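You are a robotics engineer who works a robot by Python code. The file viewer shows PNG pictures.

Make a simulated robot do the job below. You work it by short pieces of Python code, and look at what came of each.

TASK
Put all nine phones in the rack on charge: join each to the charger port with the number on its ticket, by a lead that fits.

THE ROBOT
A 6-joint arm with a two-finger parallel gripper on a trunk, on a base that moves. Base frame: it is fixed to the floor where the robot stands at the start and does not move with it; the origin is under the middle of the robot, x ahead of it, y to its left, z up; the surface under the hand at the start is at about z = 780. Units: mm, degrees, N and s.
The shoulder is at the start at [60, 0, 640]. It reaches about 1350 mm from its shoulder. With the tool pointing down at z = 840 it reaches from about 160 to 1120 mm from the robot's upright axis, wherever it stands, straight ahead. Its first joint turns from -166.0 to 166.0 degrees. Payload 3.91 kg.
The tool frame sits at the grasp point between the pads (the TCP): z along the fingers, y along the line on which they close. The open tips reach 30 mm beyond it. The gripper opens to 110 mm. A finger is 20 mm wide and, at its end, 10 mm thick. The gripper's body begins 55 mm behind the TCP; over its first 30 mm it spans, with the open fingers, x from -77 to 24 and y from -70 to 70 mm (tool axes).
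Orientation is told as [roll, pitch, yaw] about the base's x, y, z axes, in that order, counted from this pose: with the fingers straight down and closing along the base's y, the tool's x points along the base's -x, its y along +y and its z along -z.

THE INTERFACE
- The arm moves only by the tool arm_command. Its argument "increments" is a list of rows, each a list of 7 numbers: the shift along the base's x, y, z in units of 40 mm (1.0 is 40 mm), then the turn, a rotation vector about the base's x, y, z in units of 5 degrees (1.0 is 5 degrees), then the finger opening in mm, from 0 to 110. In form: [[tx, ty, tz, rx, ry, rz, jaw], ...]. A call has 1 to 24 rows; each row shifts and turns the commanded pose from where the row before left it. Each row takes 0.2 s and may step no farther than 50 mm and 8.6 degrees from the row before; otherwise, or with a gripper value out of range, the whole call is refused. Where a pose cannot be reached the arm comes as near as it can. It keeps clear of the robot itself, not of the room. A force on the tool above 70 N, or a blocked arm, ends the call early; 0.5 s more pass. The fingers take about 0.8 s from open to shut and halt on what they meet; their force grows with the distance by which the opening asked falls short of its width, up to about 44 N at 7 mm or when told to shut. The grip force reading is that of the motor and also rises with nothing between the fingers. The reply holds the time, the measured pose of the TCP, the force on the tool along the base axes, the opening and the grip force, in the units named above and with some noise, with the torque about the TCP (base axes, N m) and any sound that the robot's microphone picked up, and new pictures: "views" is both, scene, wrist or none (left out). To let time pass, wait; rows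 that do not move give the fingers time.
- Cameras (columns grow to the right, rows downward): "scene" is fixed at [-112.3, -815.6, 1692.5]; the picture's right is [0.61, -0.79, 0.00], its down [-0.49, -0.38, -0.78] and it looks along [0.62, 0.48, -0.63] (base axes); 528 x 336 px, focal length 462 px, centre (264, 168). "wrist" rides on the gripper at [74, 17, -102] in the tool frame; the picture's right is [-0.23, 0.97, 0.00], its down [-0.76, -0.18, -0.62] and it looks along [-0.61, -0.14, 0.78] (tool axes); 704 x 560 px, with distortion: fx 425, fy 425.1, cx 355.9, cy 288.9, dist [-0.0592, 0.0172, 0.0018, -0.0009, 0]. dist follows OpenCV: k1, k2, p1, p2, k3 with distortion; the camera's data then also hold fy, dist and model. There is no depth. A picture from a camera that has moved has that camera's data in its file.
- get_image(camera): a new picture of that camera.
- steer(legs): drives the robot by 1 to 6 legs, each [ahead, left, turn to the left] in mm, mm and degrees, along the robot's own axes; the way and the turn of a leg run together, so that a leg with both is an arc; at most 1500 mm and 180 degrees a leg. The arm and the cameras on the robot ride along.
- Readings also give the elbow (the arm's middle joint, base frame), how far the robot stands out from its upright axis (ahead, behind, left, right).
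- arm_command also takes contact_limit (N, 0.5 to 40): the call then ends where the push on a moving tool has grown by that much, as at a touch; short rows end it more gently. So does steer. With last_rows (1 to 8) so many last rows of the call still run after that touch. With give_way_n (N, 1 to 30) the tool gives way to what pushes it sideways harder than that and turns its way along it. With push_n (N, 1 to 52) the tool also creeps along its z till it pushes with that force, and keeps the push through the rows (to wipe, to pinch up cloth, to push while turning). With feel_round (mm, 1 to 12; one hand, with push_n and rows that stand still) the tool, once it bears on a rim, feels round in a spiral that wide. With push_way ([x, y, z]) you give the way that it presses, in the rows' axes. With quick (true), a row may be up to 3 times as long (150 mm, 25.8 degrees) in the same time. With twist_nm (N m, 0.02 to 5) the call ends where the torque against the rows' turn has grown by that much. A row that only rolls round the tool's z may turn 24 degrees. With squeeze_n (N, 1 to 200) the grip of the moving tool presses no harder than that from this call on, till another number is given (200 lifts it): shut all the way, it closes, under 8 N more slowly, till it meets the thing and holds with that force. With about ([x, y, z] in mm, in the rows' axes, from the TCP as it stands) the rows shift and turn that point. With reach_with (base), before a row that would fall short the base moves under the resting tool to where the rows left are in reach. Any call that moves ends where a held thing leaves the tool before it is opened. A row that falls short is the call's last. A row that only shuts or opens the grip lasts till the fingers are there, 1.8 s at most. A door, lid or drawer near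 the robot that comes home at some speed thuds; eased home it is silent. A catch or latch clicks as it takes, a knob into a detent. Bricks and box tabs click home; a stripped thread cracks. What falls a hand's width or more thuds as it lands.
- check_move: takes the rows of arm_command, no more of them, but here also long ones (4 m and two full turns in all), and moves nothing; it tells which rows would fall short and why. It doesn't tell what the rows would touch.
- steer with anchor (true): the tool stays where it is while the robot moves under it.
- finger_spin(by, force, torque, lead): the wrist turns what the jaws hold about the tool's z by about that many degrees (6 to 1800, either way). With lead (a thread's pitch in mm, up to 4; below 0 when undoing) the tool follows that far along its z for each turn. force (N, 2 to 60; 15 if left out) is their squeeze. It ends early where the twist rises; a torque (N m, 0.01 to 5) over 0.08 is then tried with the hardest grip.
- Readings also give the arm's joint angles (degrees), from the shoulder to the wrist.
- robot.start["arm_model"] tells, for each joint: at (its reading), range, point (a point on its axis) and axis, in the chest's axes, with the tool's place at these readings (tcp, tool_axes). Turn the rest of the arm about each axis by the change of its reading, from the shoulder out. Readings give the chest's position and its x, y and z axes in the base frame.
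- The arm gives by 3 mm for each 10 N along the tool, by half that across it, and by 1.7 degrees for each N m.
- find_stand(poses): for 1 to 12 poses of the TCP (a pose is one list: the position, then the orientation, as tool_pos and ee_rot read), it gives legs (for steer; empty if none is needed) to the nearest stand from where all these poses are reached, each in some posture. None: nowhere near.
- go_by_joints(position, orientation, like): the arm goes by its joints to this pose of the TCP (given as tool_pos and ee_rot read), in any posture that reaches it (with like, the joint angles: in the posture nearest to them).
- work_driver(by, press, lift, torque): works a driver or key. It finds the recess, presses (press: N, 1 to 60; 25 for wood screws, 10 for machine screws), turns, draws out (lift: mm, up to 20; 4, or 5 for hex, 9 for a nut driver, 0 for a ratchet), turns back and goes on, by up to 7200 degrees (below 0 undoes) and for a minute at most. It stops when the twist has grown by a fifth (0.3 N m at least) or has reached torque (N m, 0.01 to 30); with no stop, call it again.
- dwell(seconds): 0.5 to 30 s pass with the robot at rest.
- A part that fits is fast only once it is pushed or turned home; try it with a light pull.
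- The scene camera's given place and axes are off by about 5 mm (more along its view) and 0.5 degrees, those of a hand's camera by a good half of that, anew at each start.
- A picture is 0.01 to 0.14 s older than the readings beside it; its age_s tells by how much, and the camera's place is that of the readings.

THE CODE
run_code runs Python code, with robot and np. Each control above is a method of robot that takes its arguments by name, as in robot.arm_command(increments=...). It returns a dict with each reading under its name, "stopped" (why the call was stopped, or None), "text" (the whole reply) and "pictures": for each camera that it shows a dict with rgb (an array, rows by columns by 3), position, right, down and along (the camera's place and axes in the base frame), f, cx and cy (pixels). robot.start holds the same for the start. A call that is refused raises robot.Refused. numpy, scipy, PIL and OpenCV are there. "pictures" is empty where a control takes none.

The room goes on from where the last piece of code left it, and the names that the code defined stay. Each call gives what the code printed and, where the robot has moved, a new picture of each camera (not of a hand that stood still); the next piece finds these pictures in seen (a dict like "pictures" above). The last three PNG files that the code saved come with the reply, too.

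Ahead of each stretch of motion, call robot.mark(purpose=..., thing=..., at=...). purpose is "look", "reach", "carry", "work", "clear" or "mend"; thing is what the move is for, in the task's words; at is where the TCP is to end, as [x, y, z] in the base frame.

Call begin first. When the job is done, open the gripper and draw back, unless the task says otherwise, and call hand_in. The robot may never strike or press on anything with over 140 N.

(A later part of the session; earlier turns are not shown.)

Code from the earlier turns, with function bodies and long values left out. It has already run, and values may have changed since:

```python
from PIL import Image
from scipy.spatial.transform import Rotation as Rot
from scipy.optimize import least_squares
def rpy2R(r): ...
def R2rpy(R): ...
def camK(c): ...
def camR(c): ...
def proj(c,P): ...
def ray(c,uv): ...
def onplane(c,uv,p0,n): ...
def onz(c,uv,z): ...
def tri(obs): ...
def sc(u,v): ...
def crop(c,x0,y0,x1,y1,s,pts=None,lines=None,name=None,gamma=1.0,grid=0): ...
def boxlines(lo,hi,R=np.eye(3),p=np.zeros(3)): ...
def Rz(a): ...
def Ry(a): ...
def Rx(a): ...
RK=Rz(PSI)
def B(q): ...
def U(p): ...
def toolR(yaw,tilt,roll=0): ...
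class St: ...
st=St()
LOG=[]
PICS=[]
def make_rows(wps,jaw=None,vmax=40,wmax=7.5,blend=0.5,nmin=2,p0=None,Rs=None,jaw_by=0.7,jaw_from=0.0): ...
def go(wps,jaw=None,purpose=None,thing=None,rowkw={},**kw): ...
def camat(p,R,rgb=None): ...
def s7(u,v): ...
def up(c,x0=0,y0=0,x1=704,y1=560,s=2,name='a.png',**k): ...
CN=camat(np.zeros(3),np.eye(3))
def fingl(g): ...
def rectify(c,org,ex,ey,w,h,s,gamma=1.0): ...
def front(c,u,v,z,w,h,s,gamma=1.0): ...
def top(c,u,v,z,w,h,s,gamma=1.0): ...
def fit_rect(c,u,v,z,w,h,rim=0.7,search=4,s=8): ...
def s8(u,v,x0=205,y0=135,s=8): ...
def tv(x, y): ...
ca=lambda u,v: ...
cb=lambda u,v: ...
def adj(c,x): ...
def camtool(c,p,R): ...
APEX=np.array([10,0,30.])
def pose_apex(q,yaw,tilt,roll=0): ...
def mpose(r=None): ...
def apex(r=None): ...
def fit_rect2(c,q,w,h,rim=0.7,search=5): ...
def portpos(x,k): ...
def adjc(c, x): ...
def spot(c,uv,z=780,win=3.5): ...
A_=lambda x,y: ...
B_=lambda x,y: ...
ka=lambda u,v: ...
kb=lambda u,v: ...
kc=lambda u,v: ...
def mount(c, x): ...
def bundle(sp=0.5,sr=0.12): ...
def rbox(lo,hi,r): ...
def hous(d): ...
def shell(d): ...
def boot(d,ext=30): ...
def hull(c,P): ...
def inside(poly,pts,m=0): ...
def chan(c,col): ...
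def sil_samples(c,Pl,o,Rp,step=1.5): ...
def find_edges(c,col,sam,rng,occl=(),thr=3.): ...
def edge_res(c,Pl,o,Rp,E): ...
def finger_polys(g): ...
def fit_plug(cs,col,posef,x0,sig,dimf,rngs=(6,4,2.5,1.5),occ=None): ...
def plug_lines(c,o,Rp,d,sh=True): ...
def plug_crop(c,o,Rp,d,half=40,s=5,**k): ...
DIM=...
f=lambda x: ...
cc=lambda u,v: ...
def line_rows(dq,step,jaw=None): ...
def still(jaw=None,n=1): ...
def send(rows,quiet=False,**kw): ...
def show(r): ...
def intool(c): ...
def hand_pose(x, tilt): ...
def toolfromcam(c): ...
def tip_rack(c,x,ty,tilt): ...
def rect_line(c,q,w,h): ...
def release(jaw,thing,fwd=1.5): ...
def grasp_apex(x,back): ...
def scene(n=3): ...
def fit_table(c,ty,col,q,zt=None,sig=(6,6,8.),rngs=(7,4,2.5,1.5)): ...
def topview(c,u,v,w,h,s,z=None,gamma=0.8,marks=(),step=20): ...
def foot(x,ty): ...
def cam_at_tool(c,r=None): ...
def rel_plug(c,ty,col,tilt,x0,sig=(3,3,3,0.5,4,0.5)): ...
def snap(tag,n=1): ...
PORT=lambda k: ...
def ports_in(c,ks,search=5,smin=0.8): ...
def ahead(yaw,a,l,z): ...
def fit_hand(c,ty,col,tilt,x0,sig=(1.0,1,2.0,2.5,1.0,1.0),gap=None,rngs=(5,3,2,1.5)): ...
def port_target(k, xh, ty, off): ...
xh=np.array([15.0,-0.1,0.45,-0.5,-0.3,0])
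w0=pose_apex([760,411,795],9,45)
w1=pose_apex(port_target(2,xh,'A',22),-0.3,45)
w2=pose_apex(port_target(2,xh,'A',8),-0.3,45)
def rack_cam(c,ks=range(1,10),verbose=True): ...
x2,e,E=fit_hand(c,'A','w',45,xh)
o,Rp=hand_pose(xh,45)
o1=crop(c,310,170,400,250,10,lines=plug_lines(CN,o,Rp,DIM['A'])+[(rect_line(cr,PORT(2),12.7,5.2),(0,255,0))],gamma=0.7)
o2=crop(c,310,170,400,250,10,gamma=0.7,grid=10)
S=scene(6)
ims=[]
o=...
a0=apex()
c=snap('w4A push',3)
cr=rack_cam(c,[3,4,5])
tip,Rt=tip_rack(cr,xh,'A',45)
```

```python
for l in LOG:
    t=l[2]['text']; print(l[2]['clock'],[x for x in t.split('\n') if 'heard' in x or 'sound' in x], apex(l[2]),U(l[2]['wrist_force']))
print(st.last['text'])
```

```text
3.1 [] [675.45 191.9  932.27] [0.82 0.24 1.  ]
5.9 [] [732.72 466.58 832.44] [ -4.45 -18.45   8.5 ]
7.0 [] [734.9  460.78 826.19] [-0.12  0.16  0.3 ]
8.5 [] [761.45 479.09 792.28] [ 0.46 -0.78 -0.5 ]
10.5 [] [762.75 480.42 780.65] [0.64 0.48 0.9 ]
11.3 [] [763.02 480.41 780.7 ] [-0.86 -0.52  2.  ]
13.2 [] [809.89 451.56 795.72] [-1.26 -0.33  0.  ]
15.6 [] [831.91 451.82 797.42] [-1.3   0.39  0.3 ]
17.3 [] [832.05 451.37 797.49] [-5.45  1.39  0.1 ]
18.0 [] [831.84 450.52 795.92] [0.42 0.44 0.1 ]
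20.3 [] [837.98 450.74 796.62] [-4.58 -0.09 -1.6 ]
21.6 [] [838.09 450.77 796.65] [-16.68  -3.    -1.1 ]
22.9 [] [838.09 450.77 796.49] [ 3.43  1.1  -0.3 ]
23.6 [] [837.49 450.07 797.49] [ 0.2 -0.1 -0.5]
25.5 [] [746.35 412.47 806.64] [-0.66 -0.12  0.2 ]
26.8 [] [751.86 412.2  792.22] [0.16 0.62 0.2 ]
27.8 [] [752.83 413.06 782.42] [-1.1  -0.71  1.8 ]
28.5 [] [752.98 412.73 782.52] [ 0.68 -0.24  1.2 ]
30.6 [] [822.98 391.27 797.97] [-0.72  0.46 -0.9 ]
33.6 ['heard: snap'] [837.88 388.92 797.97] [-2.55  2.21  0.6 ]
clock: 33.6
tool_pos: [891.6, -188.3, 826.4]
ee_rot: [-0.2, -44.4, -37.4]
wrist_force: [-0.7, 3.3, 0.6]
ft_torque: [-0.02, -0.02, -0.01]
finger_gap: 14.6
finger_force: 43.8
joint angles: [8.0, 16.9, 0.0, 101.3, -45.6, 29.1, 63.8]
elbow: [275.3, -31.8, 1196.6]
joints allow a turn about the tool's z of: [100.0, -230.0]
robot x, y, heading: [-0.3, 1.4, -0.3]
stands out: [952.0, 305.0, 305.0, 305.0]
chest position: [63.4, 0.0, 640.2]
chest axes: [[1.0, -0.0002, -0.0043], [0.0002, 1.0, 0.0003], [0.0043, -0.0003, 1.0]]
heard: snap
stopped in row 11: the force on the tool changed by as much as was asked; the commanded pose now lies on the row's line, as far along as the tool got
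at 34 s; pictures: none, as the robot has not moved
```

```python
P1pic=c; P1cam=cr
a0=apex(); r=send(line_rows([-2.4,0.6,0],2.5)+still(n=2)); print('pull moved',apex()-a0)
if abs((apex()-a0)[0])<0.7:
    release(25,'first white lead in port 2',fwd=1.8)
    g=grasp_apex((757.3,345.2,0),15.5)
    w0=pose_apex([815,385,820],0,45); w1=pose_apex(g+[-8,0,26],0,45)
    r=go([w0,w1],purpose='reach',thing='big plug of the second white lead',rowkw=dict(vmax=22,wmax=5,blend=0.8))
    c=snap('w3A pre',3); cr=rack_cam(c,[3,4,5,6])
    x,e,L=fit_table(cr,'A','w',[757.3,345.2,0],zt=779.3); print(x,e)
    Image.fromarray(topview(cr,760,360,260,190,5,marks=[foot(x,'A')],step=10)).save('a.png')
    crop(scene(),190,120,340,230,8,name='b.png')
```

```text
t 34.2 | apex [837.88 388.88 797.77] err [2.   0.8  0.17] rot err [ 0.28 -0.2   0.18] | F [3.95 1.24 1.8 ] T [ 0.03 -0.11  0.02] gap 14.6 gf 43.6 J [8.0, 16.7, 0.0, 101.8, -47.3, 28.1, 65.6]
    mean force: [3.99, -1.15, 1.01]
pull moved [-0.   -0.04 -0.2 ]
t 36.8 | apex [733.84 344.36 804.94] err [-0.01 -0.71 -0.68] rot err [-0.21 -0.1  -0.11] | F [ 0.56 -0.08  0.4 ] T [-0.   -0.03  0.01] gap 24.8 gf 0.0 J [6.7, 6.8, 0.0, 114.3, -51.6, 27.7, 70.8]
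ports [3, 5, 6] corr [0.17 1.29 0.2 ] [ 0.13 -0.04  0.15] res [ 0.07  0.01  0.05  0.05 -0.05 -0.06]
[751.37 343.28   5.96] (0.32, 94)
at 37 s; pictures: scene, wrist, a.png, b.png
```

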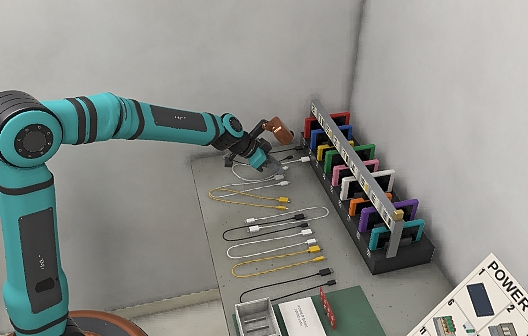

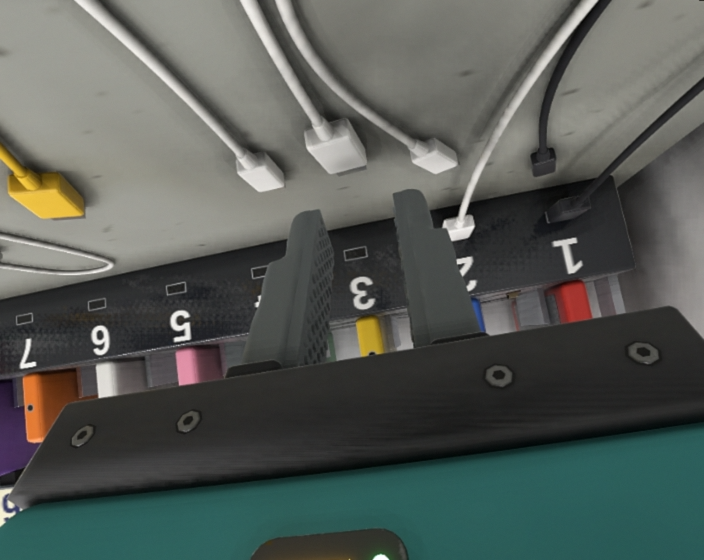

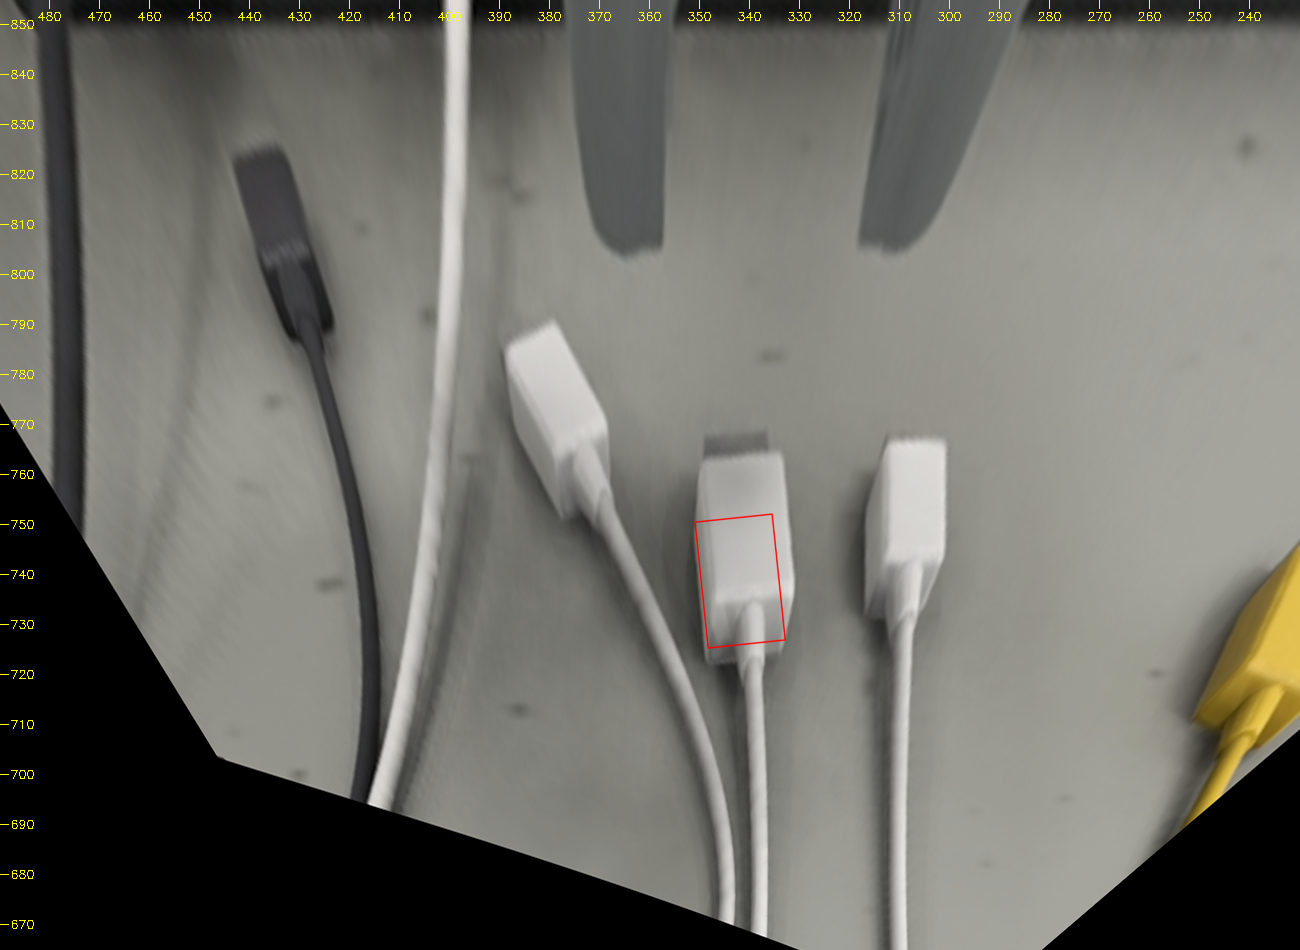

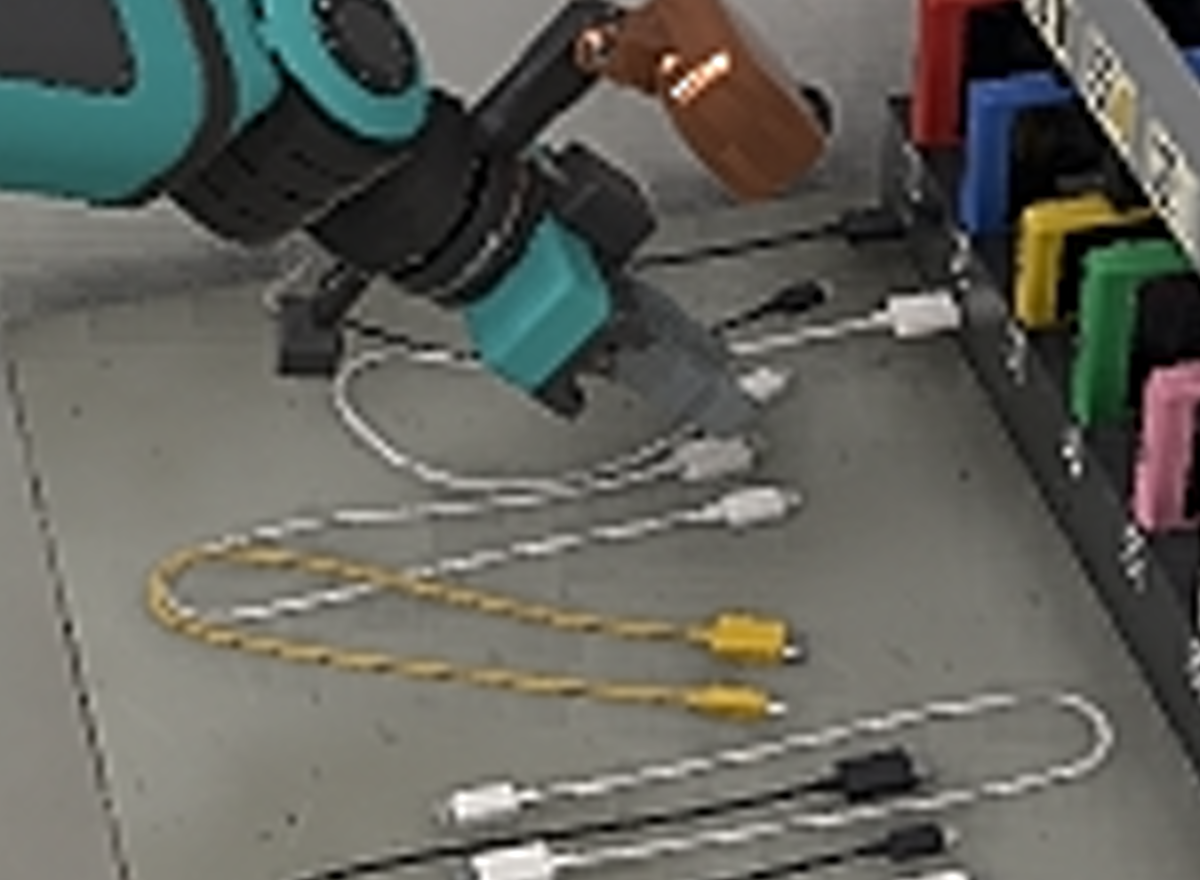

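```python
ZTT=779.3
def true_apex(cr):
    p,R=toolfromcam(cr); return U(p+R@APEX)
def cmd_apex(): return U(st.p+st.R@APEX)
def grasp(cr,x,back,h,tilt,jaw,thing,side=0.,via=None,limit=3):
    g=grasp_apex(x,back)+ahead(x[2],0,side,0); g[2]=ZTT+h
    off=cmd_apex()-true_apex(cr); g=g+off
    wps=[pose_apex(g+ahead(x[2],-1.0,0,9),x[2],tilt),pose_apex(g,x[2],tilt)]
    r=go(wps,jaw=jaw,purpose='reach',thing=thing,rowkw=dict(vmax=5,wmax=2.5,blend=0.5,jaw_by=0.3),contact_limit=limit)
    return r
x=np.array([751.5,343.0,4.5])
r=grasp(cr,x,15.5,2.2,45,21.5,'big plug of the second white lead')
r=send(still(0,2))
c=snap('w3A grip',3)
xh,e,E=fit_hand(c,'A','w',45,[15.5,-0.1,1.5,0,0,0],sig=(0.3,1,2,2.5,1,1)); print(xh,e)
crop(c,290,140,430,260,6,lines=plug_lines(CN,*hand_pose(xh,45),DIM['A']),pts=[e[4] for e in E],gamma=0.8,name='a.png')
```

```text
t 38.6 | apex [735.25 341.89 782.12] err [-0.57  0.74  0.16] rot err [-0.21 -0.02  0.09] | F [0.88 0.17 0.9 ] T [ 0.06 -0.06  0.02] gap 21.6 gf 0.2 J [8.2, 7.2, 0.0, 116.3, -51.8, 22.0, 67.5]
t 39.3 | apex [735.46 342.54 781.82] err [-0.36  1.28 -0.14] rot err [-0.   0.   0.1] | F [-1.38 -0.67  3.5 ] T [0.08 0.02 0.03] gap 14.7 gf 43.8 J [8.2, 7.3, 0.0, 116.3, -51.7, 21.8, 67.4]
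    mean force: [-0.38, 0.83, 2.67]
[14.65  0.25  1.51  1.3   2.09 -0.05] (0.22, 53)
at 39 s; pictures: scene, wrist, a.png
```

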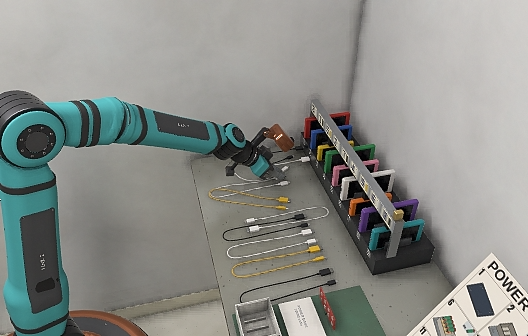

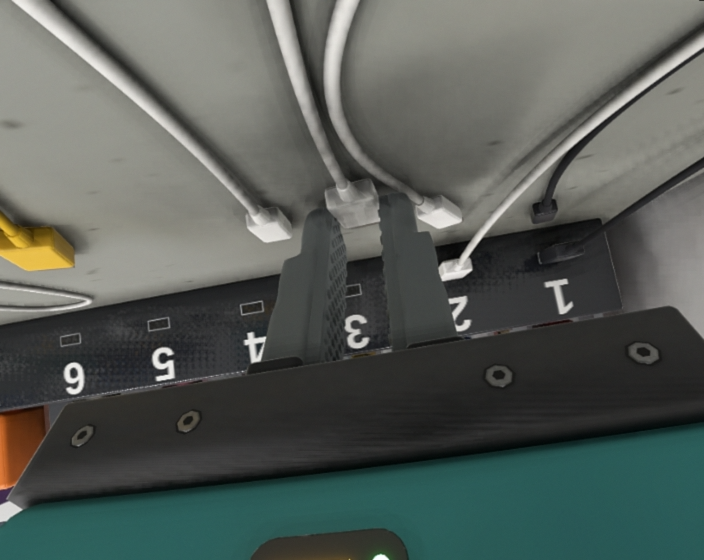

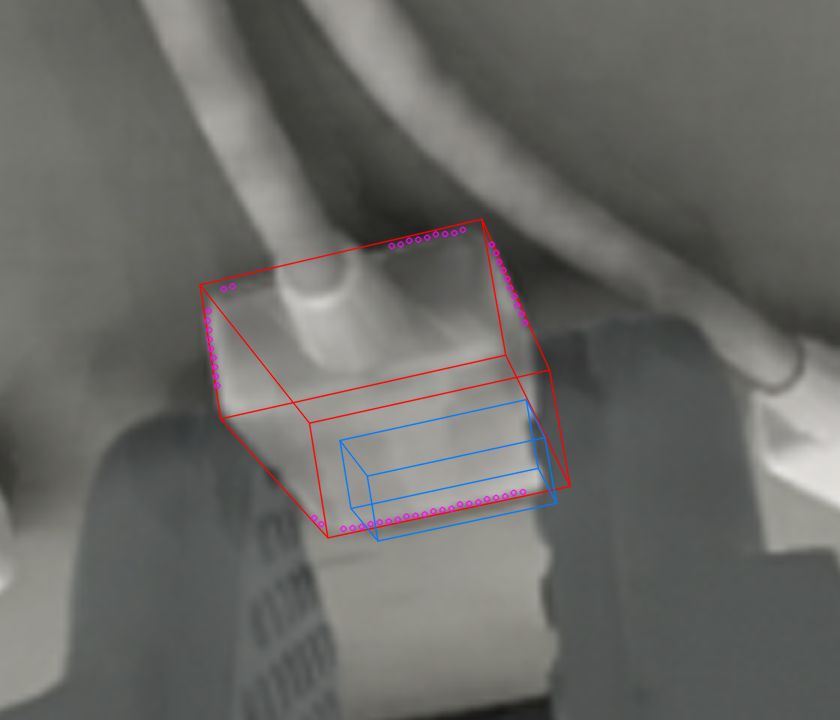

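```python
def carry_port(k,xh,thing,vias=(),tilt=45,off=8,bias=(0,0,0)):
    q=cmd_apex(); yaw=R2yaw()
    w=[pose_apex(q+ahead(yaw,7,0,14),yaw,tilt)]+list(vias)
    t=port_target(k,xh,'A',off)+np.array(bias)
    w+=[pose_apex(t-[16,0,0],-0.3,tilt),pose_apex(t,-0.3,tilt)]
    return go(w,purpose='carry',thing=thing,rowkw=dict(vmax=16,wmax=4.5,blend=0.8))
def R2yaw():
    y=U(st.R[:,1]); return np.degrees(np.arctan2(-y[0],y[1]))
def check_port(k,col,xh,ks,tilt=45,refit=True):
    c=snap('preins %d'%k,4); cr=rack_cam(c,ks)
    if refit:
        x2,e,E=fit_hand(c,'A',col,tilt,xh,sig=(0.1,0.6,1,2,0.7,0.7),rngs=(2,1.5,1.5)); print('hand',x2,e)
    else: x2=xh
    tip,Rt=tip_rack(cr,x2,'A',tilt); d=PORT(k)-tip; print('to go',d)
    o,Rp=hand_pose(x2,tilt)
    o1=crop(c,310,170,400,250,8,lines=plug_lines(CN,o,Rp,DIM['A'])+[(rect_line(cr,PORT(k),12.7,5.2),(0,255,0))],gamma=0.7); o2=crop(c,310,170,400,250,8,gamma=0.7,grid=10)
    Image.fromarray(np.hstack([o1,o2])).save('a.png')
    return c,cr,x2,d
xh=np.array([15.5,0.1,1.25,0.5,0.7,0])
r=carry_port(3,xh,'big plug of the second white lead to port 3',bias=(0,-1,0))
c,cr,xh2,d=check_port(3,'w',xh,[4,5,6])
ims=[]
for cc_,k in ((cr,2),(cr,1),(rack_cam(PICS[[p['tag'] for p in PICS].index('w4A preins')],[3,4],False),1)):
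    o=B(PORT(k)-[1,0,0]); m=proj(cc_,B(PORT(k)-[12,0,0]))[0]
    ims.append(np.vstack([crop(cc_,m[0]-45,m[1]-35,m[0]+45,m[1]+35,6.5,lines=plug_lines(cc_,o,RK,DIM['A'],sh=False),gamma=0.55),crop(cc_,m[0]-45,m[1]-35,m[0]+45,m[1]+35,6.5,gamma=0.55)]))
Image.fromarray(np.hstack(ims)).save('b.png')
```

```text
t 41.5 | apex [823.18 327.81 796.59] err [ 0.43  1.61 -0.43] rot err [-0.07  0.1   0.13] | F [ 0.29  1.1  -0.7 ] T [-0.01 -0.01  0.  ] gap 14.7 gf 44.2 J [11.9, 13.3, 0.0, 106.6, -45.9, 25.2, 61.7]
ports [4, 5] corr [0.22 0.85 0.62] [ 0.04 -0.04 -0.01] res [ 0.09  0.05 -0.06 -0.03]
hand [15.45  0.23  1.54  1.96  2.25 -0.21] (0.32, 54)
to go [ 7.45 -1.95 -0.72]
at 42 s; pictures: scene, wrist, a.png, b.png
```

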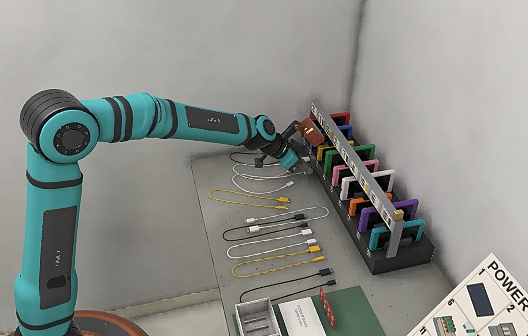

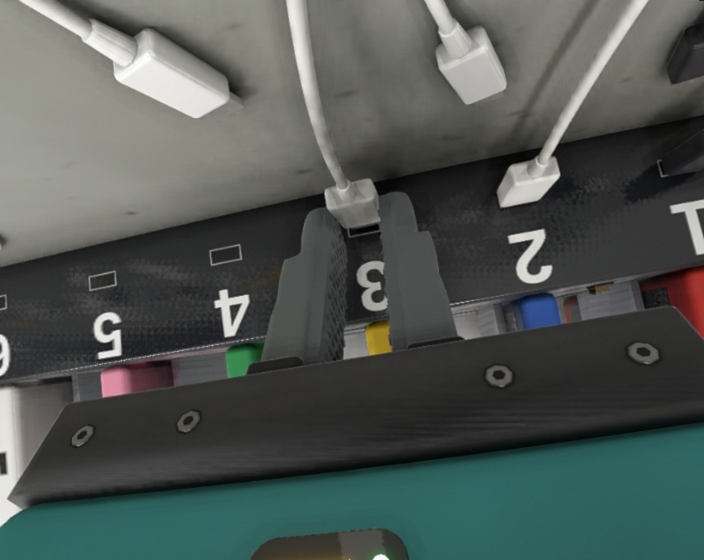

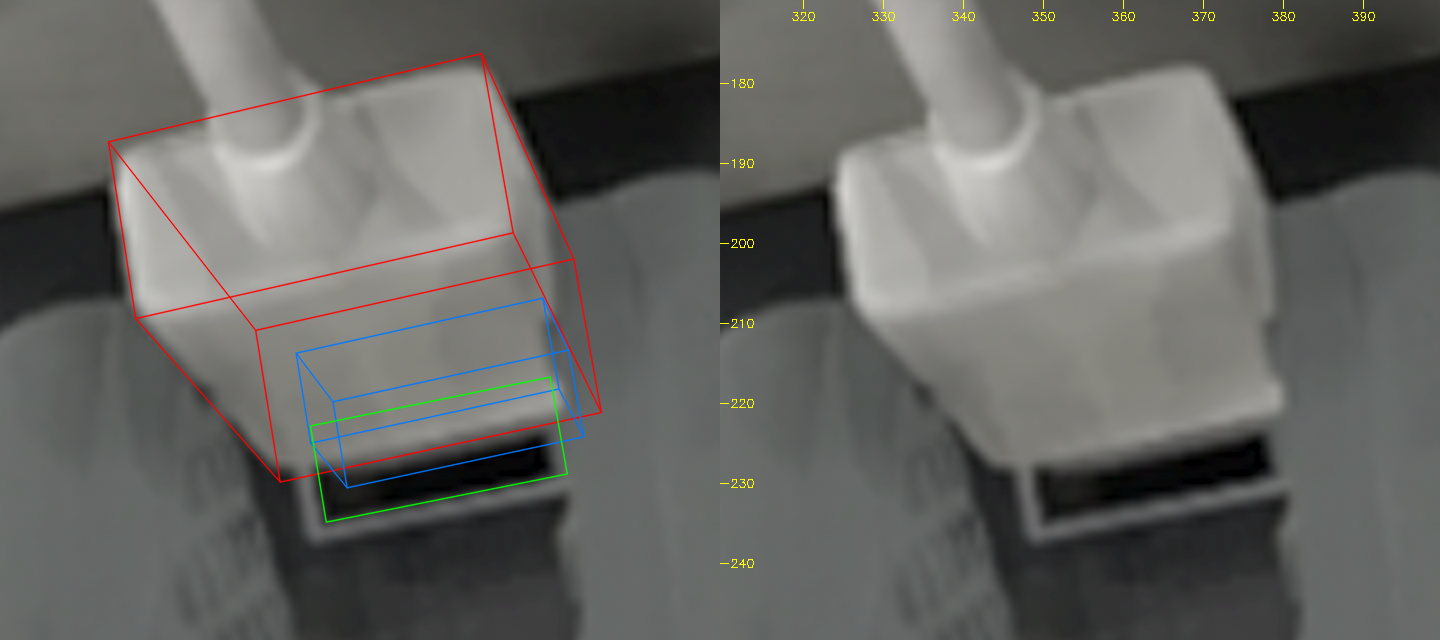

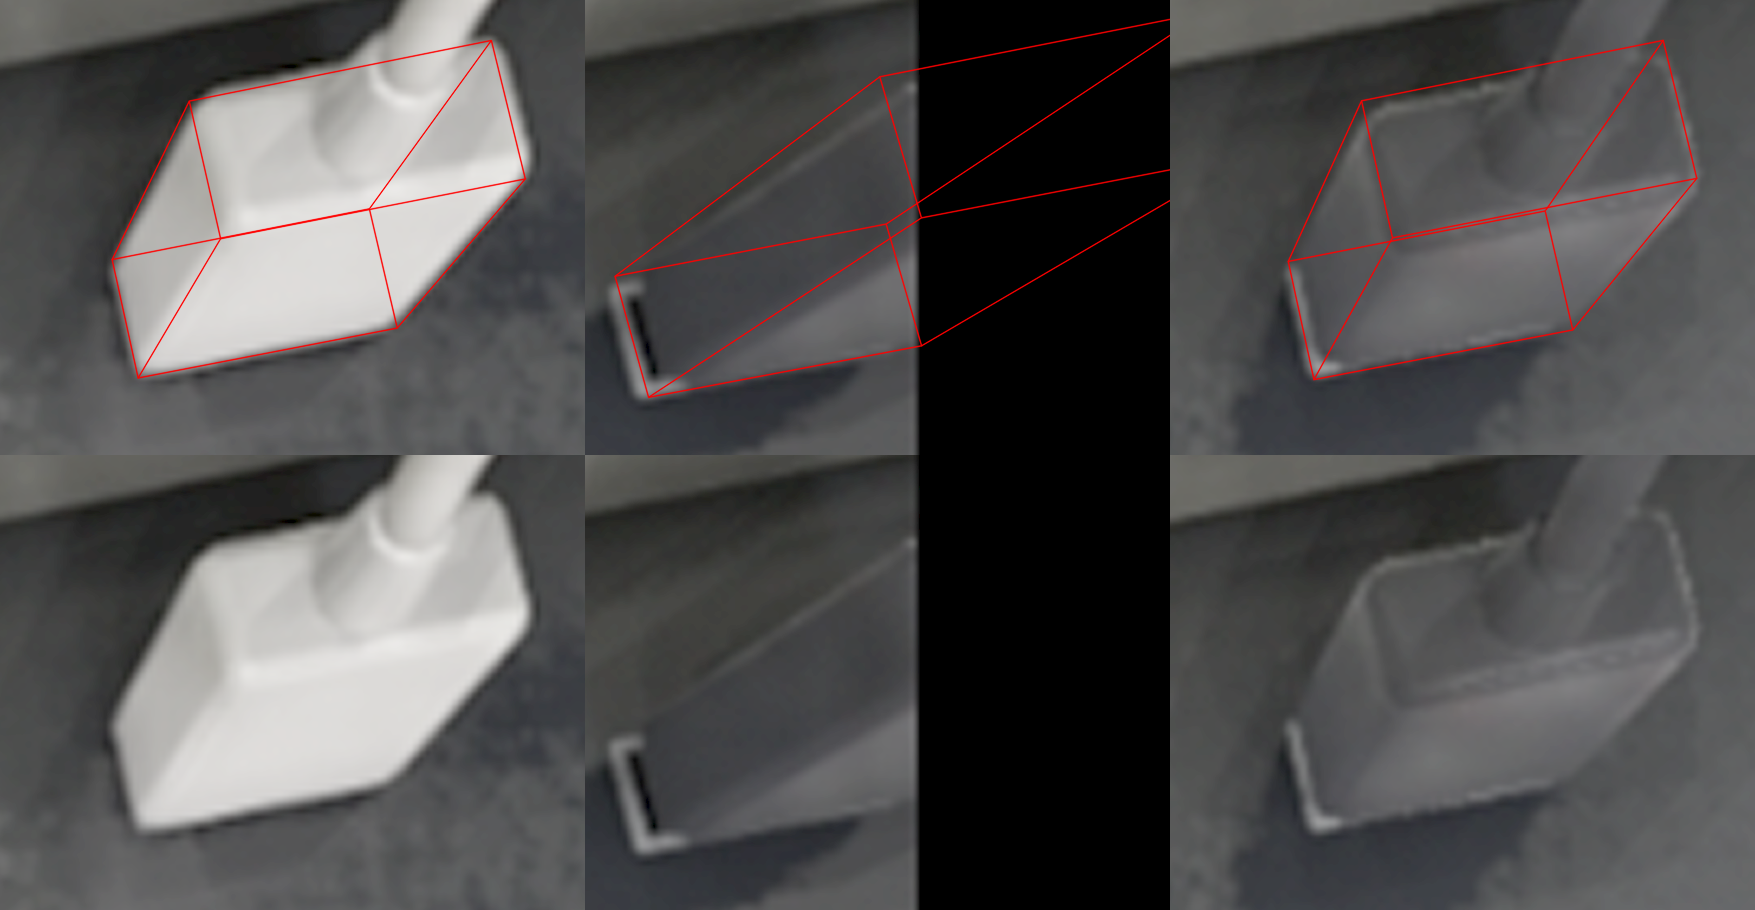

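```python
RPORT=RK@Rz(-0.3)
def aligned(cr,xh,ty,tilt,target,Rsock,off):
    """commanded pose that puts the plug's tip off mm before the target, square to it"""
    o,Rp=hand_pose(xh,tilt); t=o+Rp@np.array([DIM[ty]['sl'],0,0])
    pt,Rt=toolfromcam(cr)
    Rd=Rsock@Rp.T
    tip_true=pt+Rt@t; tip_cmd=st.p+st.R@t
    return (B(target)-Rsock[:,0]*off+(tip_cmd-tip_true)-Rd@t,Rd)
def insert(cr,xh,ty,tilt,target,Rsock,thing,off=3.5,depth=12,limit=14,step=2,extra=(0,0,0)):
    p,R=aligned(cr,xh,ty,tilt,np.array(target)+np.array(extra),Rsock,off)
    rows,_=make_rows([(p,R)],vmax=2.5,wmax=1.5)
    rows+=line_rows(U(Rsock[:,0])*(off+depth),step)
    robot.mark(purpose='work',thing=thing,at=[float(a) for a in p+Rsock[:,0]*(off+DIM[ty]['sl'])])
    return send(rows,contact_limit=limit)
xh=np.array([15.5,0.2,1.45,1.5,2.0,0])
a0=apex(); r=insert(cr,xh,'A',45,PORT(3),RPORT,'push the second white lead into port 3')
c=snap('w3A push',3); cr=rack_cam(c,[4,5]); tip,Rt=tip_rack(cr,xh,'A',45); print('to go',PORT(3)-tip,'moved',apex()-a0)
crop(c,310,170,400,250,6,gamma=0.7,grid=10,name='a.png')
```

```text
t 45.2 | apex [836.33 325.66 796.84] err [ 0.    0.5  -0.15] rot err [-0.    0.5   0.23] | F [-3.1   2.92  1.4 ] T [0.04 0.   0.12] gap 14.7 gf 44.4 J [12.3, 14.7, 0.0, 104.0, -41.7, 27.7, 58.6]
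    stopped in row 12: the force on the tool changed by as much as was asked; the commanded pose now lies on the row's line, as far along as the tool got
ports [4] corr [1.   1.58 0.49] [ 0.01 -0.05  0.12] res [0.07 0.01]
to go [-6.6   0.25  0.1 ] moved [13.15 -2.15  0.25]
at 45 s; pictures: scene, wrist, a.png
```

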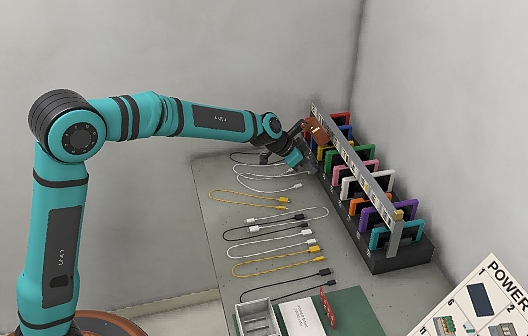

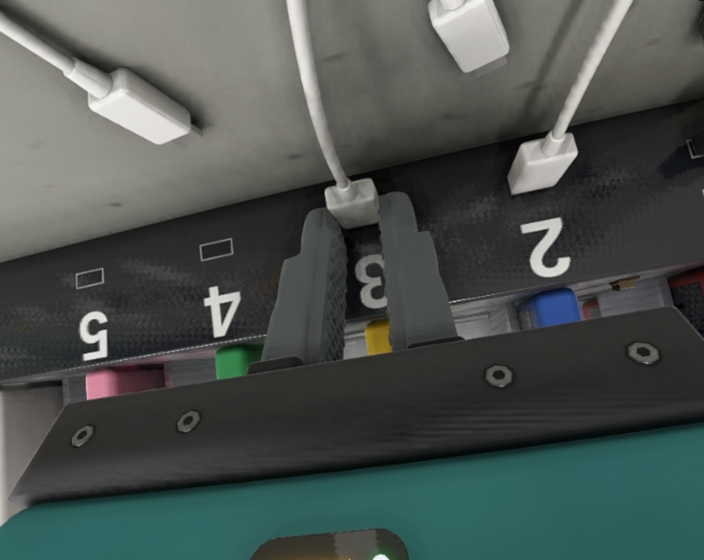

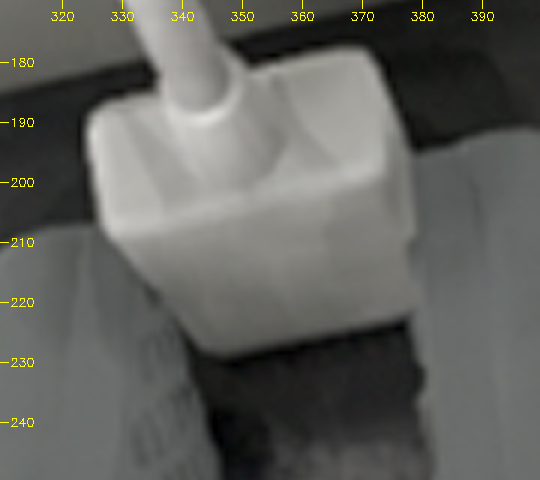

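```python
a0=apex(); r=send(line_rows([10,0,0],1.5),contact_limit=24); print('moved',apex()-a0)
c=snap('w3A push2',3); cr=rack_cam(c,[4,5]); tip,Rt=tip_rack(cr,xh,'A',45); print('to go',PORT(3)-tip)
```

```text
t 47.4 | apex [836.24 325.7  796.87] err [-0.    0.42 -0.05] rot err [0.01 0.8  0.73] | F [-5.4   3.81  1.2 ] T [0.1  0.04 0.2 ] gap 14.7 gf 44.0 J [12.4, 14.7, 0.0, 103.9, -41.0, 27.7, 57.7]
    stopped in row 7: the force on the tool changed by as much as was asked; the commanded pose now lies on the row's line, as far along as the tool got
moved [-0.09  0.04  0.03]
ports [4, 5] corr [0.51 1.67 0.85] [-0.02 -0.04 -0.01] res [ 0.15  0.01 -0.08  0.01]
to go [-6.03  0.01 -0.16]
at 47 s; pictures: scene, wrist
```

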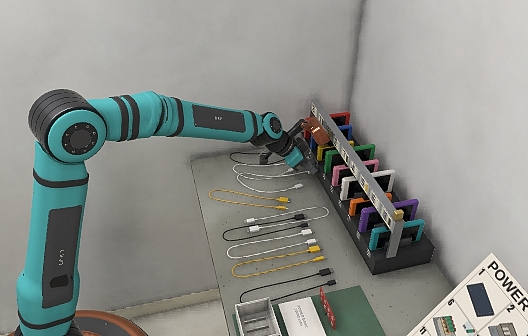

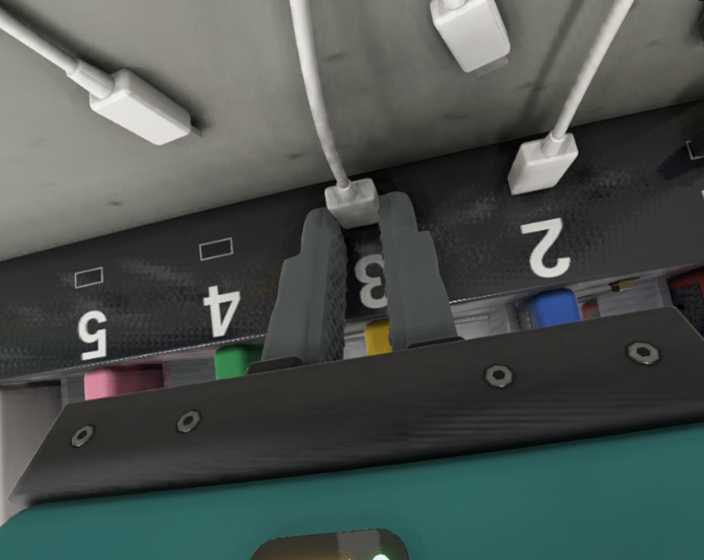

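```python
robot.mark(purpose='mend',thing='grip the second white plug farther back and press it home in port 3',at=[float(a) for a in st.p+B([-2,0,0])])
r=send(line_rows([-1.0,0.8,0],2)+still(20),quiet=True)
r=send(line_rows([-4.0,0,0],2)+still(20)+still(0,1))
a0=apex(); r=send(line_rows([9,0,0],1.5),contact_limit=16); print('moved',apex()-a0)
c=snap('w3A push3',3)
```

```text
t 50.0 | apex [833.36 327.58 796.93] err [ 1.77  1.56 -0.15] rot err [ 0.27  0.09 -0.09] | F [ 1.78  0.47 -0.6 ] T [0.03 0.06 0.02] gap 14.7 gf 44.1 J [12.1, 14.4, 0.0, 104.5, -43.0, 27.5, 60.4]
    mean force: [-0.13, 0.43, 0.18]
t 52.1 | apex [836.15 327.17 797.62] err [-0.    1.36  0.65] rot err [-0.07  0.6  -0.24] | F [-1.33 -0.89 -0.2 ] T [-0.   -0.01  0.05] gap 14.7 gf 43.6 J [12.1, 14.7, 0.0, 103.9, -42.0, 28.2, 59.4]
    heard: snap | stopped in row 6: the force on the tool changed by as much as was asked; the commanded pose now lies on the row's line, as far along as the tool got
moved [ 2.78 -0.41  0.68]
at 52 s; pictures: scene, wrist
```

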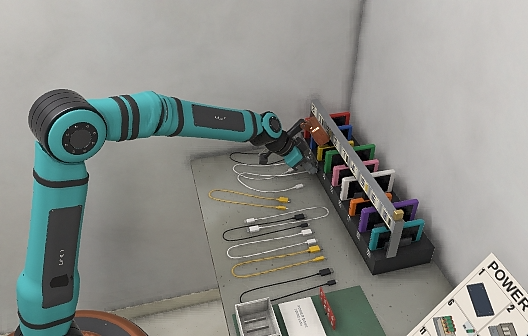

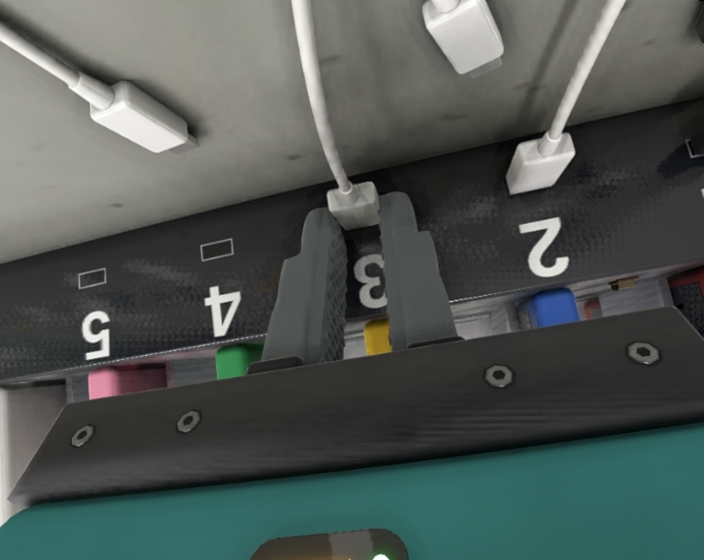

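```python
for tag in ('w4A preins','w4A push','preins 3','w3A push2','w3A push3'):
    pc=[p for p in PICS if p['tag']==tag][-1]
    x2,e,E=fit_hand(pc,'A','w',45,[14,0,1,0,0,0],sig=(5,1,2,3,2,1),rngs=(4,2.5,1.5,1.5))
    cr=rack_cam(pc,[3,4,5] if 'w4' in tag else [4,5],False); print(tag,x2,e,'tip-port',tip_rack(cr,x2,'A',45)[0]-PORT(2 if 'w4' in tag else 3),'true apex',true_apex(cr),apex(pc['r']))
a0=apex(); r=send(line_rows([-2.4,0.6,0.3],2.5)+still(n=2)); print('pull moved',apex()-a0)
```

```text
w4A preins [11.73 -0.06  1.73  0.17 -0.95 -0.19] (0.24, 55) tip-port [-11.4    1.86   1.68] true apex [823.17 391.36 798.28] [822.98 391.27 797.97]
w4A push [11.98 -0.01  1.41 -0.31 -0.63 -0.77] (0.13, 55) tip-port [3.54 0.41 1.09] true apex [837.84 389.85 798.23] [837.88 388.92 797.97]
preins 3 [12.4   0.59  2.35  0.87  2.18 -0.65] (0.21, 51) tip-port [-10.49   2.31   1.38] true apex [823.41 328.67 797.22] [823.18 327.81 796.59]
w3A push2 [12.24  0.42  2.46  1.42  1.47 -0.14] (0.12, 53) tip-port [2.82 0.23 1.29] true apex [836.78 327.35 797.73] [836.24 325.7  796.87]
w3A push3 [14.71  0.34  2.26  0.44  0.98  0.14] (0.12, 49) tip-port [5.07 0.25 0.85] true apex [836.59 327.97 797.66] [836.15 327.17 797.62]
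t 52.7 | apex [836.   327.2  797.51] err [2.06 0.87 0.15] rot err [-0.3   0.21 -0.14] | F [ 2.07 -2.07  0.1 ] T [-0.04 -0.05 -0.05] gap 14.7 gf 44.4 J [12.0, 14.7, 0.0, 104.1, -43.4, 28.1, 60.6]
    mean force: [-0.36, -2.35, -0.01]
pull moved [-0.14  0.02 -0.11]
at 53 s; pictures: scene, wrist
```

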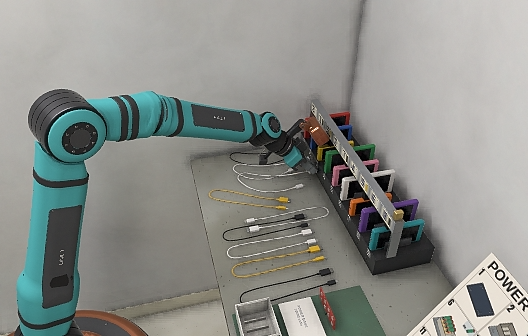

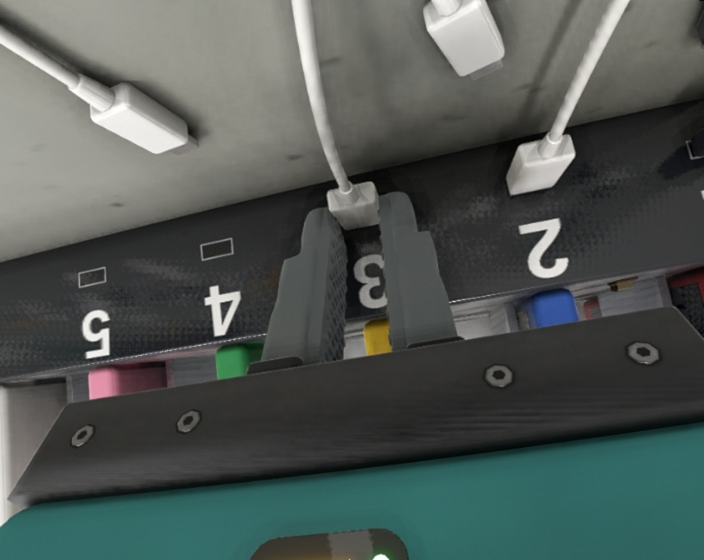

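```python
S=scene(6)
Image.fromarray(topview(S,680,210,640,420,2.6,step=20,gamma=1.0)).save('a.png')
```

```text
at 53 s; pictures: a.png
```

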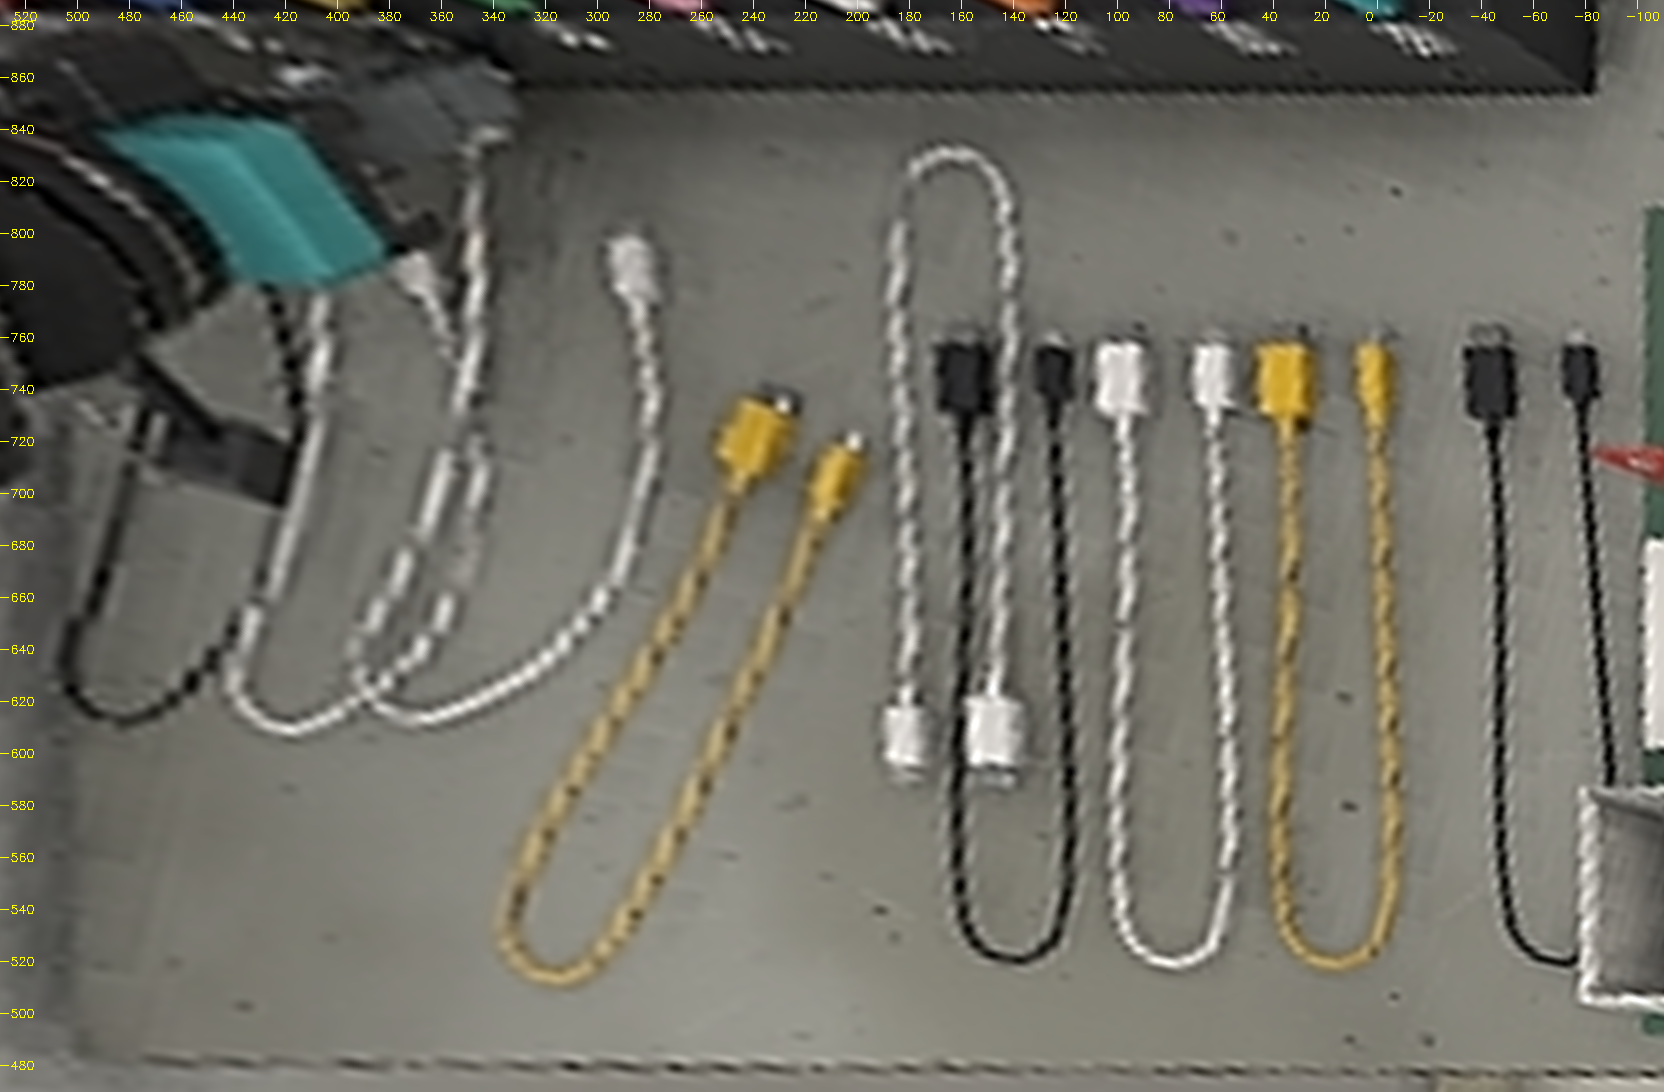

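```python
AM=robot.start['arm_model']; CH_P=np.array([61.7,-0.6,638.8]); CH_R=np.array(robot.start['chest axes']).T
JI=[0,1,3,4,5,6]
def fk(q7,full=False):
    T=np.eye(4); pts=[]
    for i in range(7):
        pts.append(T[:3,:3]@np.array(AM['point'][i])+T[:3,3])
        if i==2: continue
        a=np.array(AM['axis'][i]); a=a/np.linalg.norm(a); p=np.array(AM['point'][i])
        Rr=Rot.from_rotvec(a*np.radians(q7[i]-AM['at'][i])).as_matrix(); M=np.eye(4); M[:3,:3]=Rr; M[:3,3]=p-Rr@p; T=T@M
    p=CH_P+CH_R@(T[:3,:3]@np.array(AM['tcp'])+T[:3,3]); R=CH_R@T[:3,:3]@np.array(AM['tool_axes']).T
    return (p,R,[CH_P+CH_R@x for x in pts]) if full else (p,R)
def ik(p,R,q0=None):
    q=np.array(st.last['joint angles'] if q0 is None else q0,float)
    def f(x):
        qq=q.copy(); qq[JI]=x; a,b=fk(qq); return np.r_[a-p,200*Rot.from_matrix(b@R.T).as_rotvec(),1e-3*(x-q[JI])]
    s=least_squares(f,q[JI]); q[JI]=s.x; return q
def ikpath(wps,q0=None,p0=None,Rs=None,**k):
    rows,poses=make_rows(wps,p0=p0,Rs=Rs,**k); q=q0; out=[]
    for p,R in poses: q=ik(p,R,q); out.append(q.copy())
    return np.array(out)
print(fk(st.last['joint angles'])[0],st.last['tool_pos'])
for sgn in (1,-1):
    wps=[pose_apex([700,250,900],0,30)]+[pose_apex([640,180,900],sgn*a,25) for a in (60,120)]+[pose_apex([614,147,800],sgn*179,45),pose_apex([614,147,782],sgn*179,45)]
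    Q=ikpath(wps); print(sgn,Q[::4][:,JI],Q[-1][JI])
    for yw,t,q in ((179,52,(610,181,781)),(155,52,(610,181,781)),(155,45,(614,147,782)),(179,52,(540,181,781))):
        print('  ',yw,t,q,ik(*pose_apex(q,sgn*yw,t),Q[-1])[JI])
```

```text
[ 849.66 -235.85  829.48] [853.6, -236.2, 826.2]
1 [[  12.27   13.72  104.63  -40.23   28.46   57.24]
 [  15.34    1.47  107.52  -16.58   42.86   31.28]
 [  22.55   -2.79  110.38    7.19   45.29  -16.25]
 [  29.69   -3.16  110.3    22.39   57.72  -58.87]
 [  31.92    0.62  106.24   26.2    71.16  -89.66]
 [  31.48    5.02  101.25   23.39   83.81 -115.68]
 [  31.38   11.39   99.72   19.37   96.65 -141.38]
 [  29.26   17.25   99.62    9.27  105.61 -166.76]] [  28.72   18.82  100.83    6.92  104.85 -171.47]
   179 52 (610, 181, 781) [  26.37   21.57   99.2     9.92  110.34 -169.16]
   155 52 (610, 181, 781) [  31.74   19.25  102.7    24.37  104.5  -153.61]
   155 45 (614, 147, 782) [  33.68   16.94  103.56   20.06  100.15 -155.29]
   179 52 (540, 181, 781) [  25.27   15.68  107.91   10.65  107.4  -168.73]
-1 [[ 12.27  13.72 104.63 -40.23  28.46  57.24]
 [ 15.3    1.49 107.5  -16.79  42.95  31.75]
 [ 14.36  -0.16 107.6  -24.92  55.95  61.01]
 [ 14.89   0.6  106.32 -26.46  69.98  87.68]
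 [ 15.51   4.62 101.7  -23.83  82.74 113.45]
 [ 17.68   8.38  97.19 -17.01  92.96 138.21]
 [ 21.75  13.44  97.    -8.55 102.14 160.77]
 [ 27.24  17.61  99.1    3.48 106.58 183.36]] [ 28.29  18.89 100.72   5.79 105.03 187.12]
   179 52 (610, 181, 781) [ 25.9   21.68  99.04   8.66 110.6  189.46]
   155 52 (610, 181, 781) [ 20.26  21.8   98.85  -6.8  110.93 172.58]
   155 45 (614, 147, 782) [ 23.12  18.74 100.95  -7.96 104.65 170.21]
   179 52 (540, 181, 781) [ 24.76  15.79 107.75   9.44 107.66 190.  ]
at 53 s; pictures: none, as the robot has not moved
```

```python
release(25,'second white lead in port 3',fwd=1.8)
w0=pose_apex([818,330,818],0,45); w1=pose_apex([816,440,820],0,45); w2=pose_apex([824,451,811],-0.3,45)
r=go([w0,w1,w2],purpose='mend',thing='reseat the black plug in port 1',rowkw=dict(vmax=24,wmax=5,blend=0.8))
c=snap('reseat pre',3)
xr,e=rel_plug(c,'A','k',45,[25,0,-12.5,-2,0,0],sig=(0.5,2,2,2,2,0.5)); print(xr,e)
up(c,0,60,704,380,2.5,name='a.png',gamma=0.6,lines=plug_lines(CN,*hand_pose(xr,45),DIM['A'],sh=False))
```

```text
t 56.0 | apex [824.84 453.13 811.64] err [0.98 2.19 0.72] rot err [-0.21  0.3   0.19] | F [ 0.2 -0.6  1. ] T [ 0.03 -0.01  0.02] gap 24.6 gf 0.1 J [3.2, 18.3, 0.0, 97.7, -46.2, 33.4, 66.7]
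[ 24.86  -2.43 -12.81   2.35   0.49  -0.03] (0.16, 52)
at 56 s; pictures: scene, wrist, a.png
```

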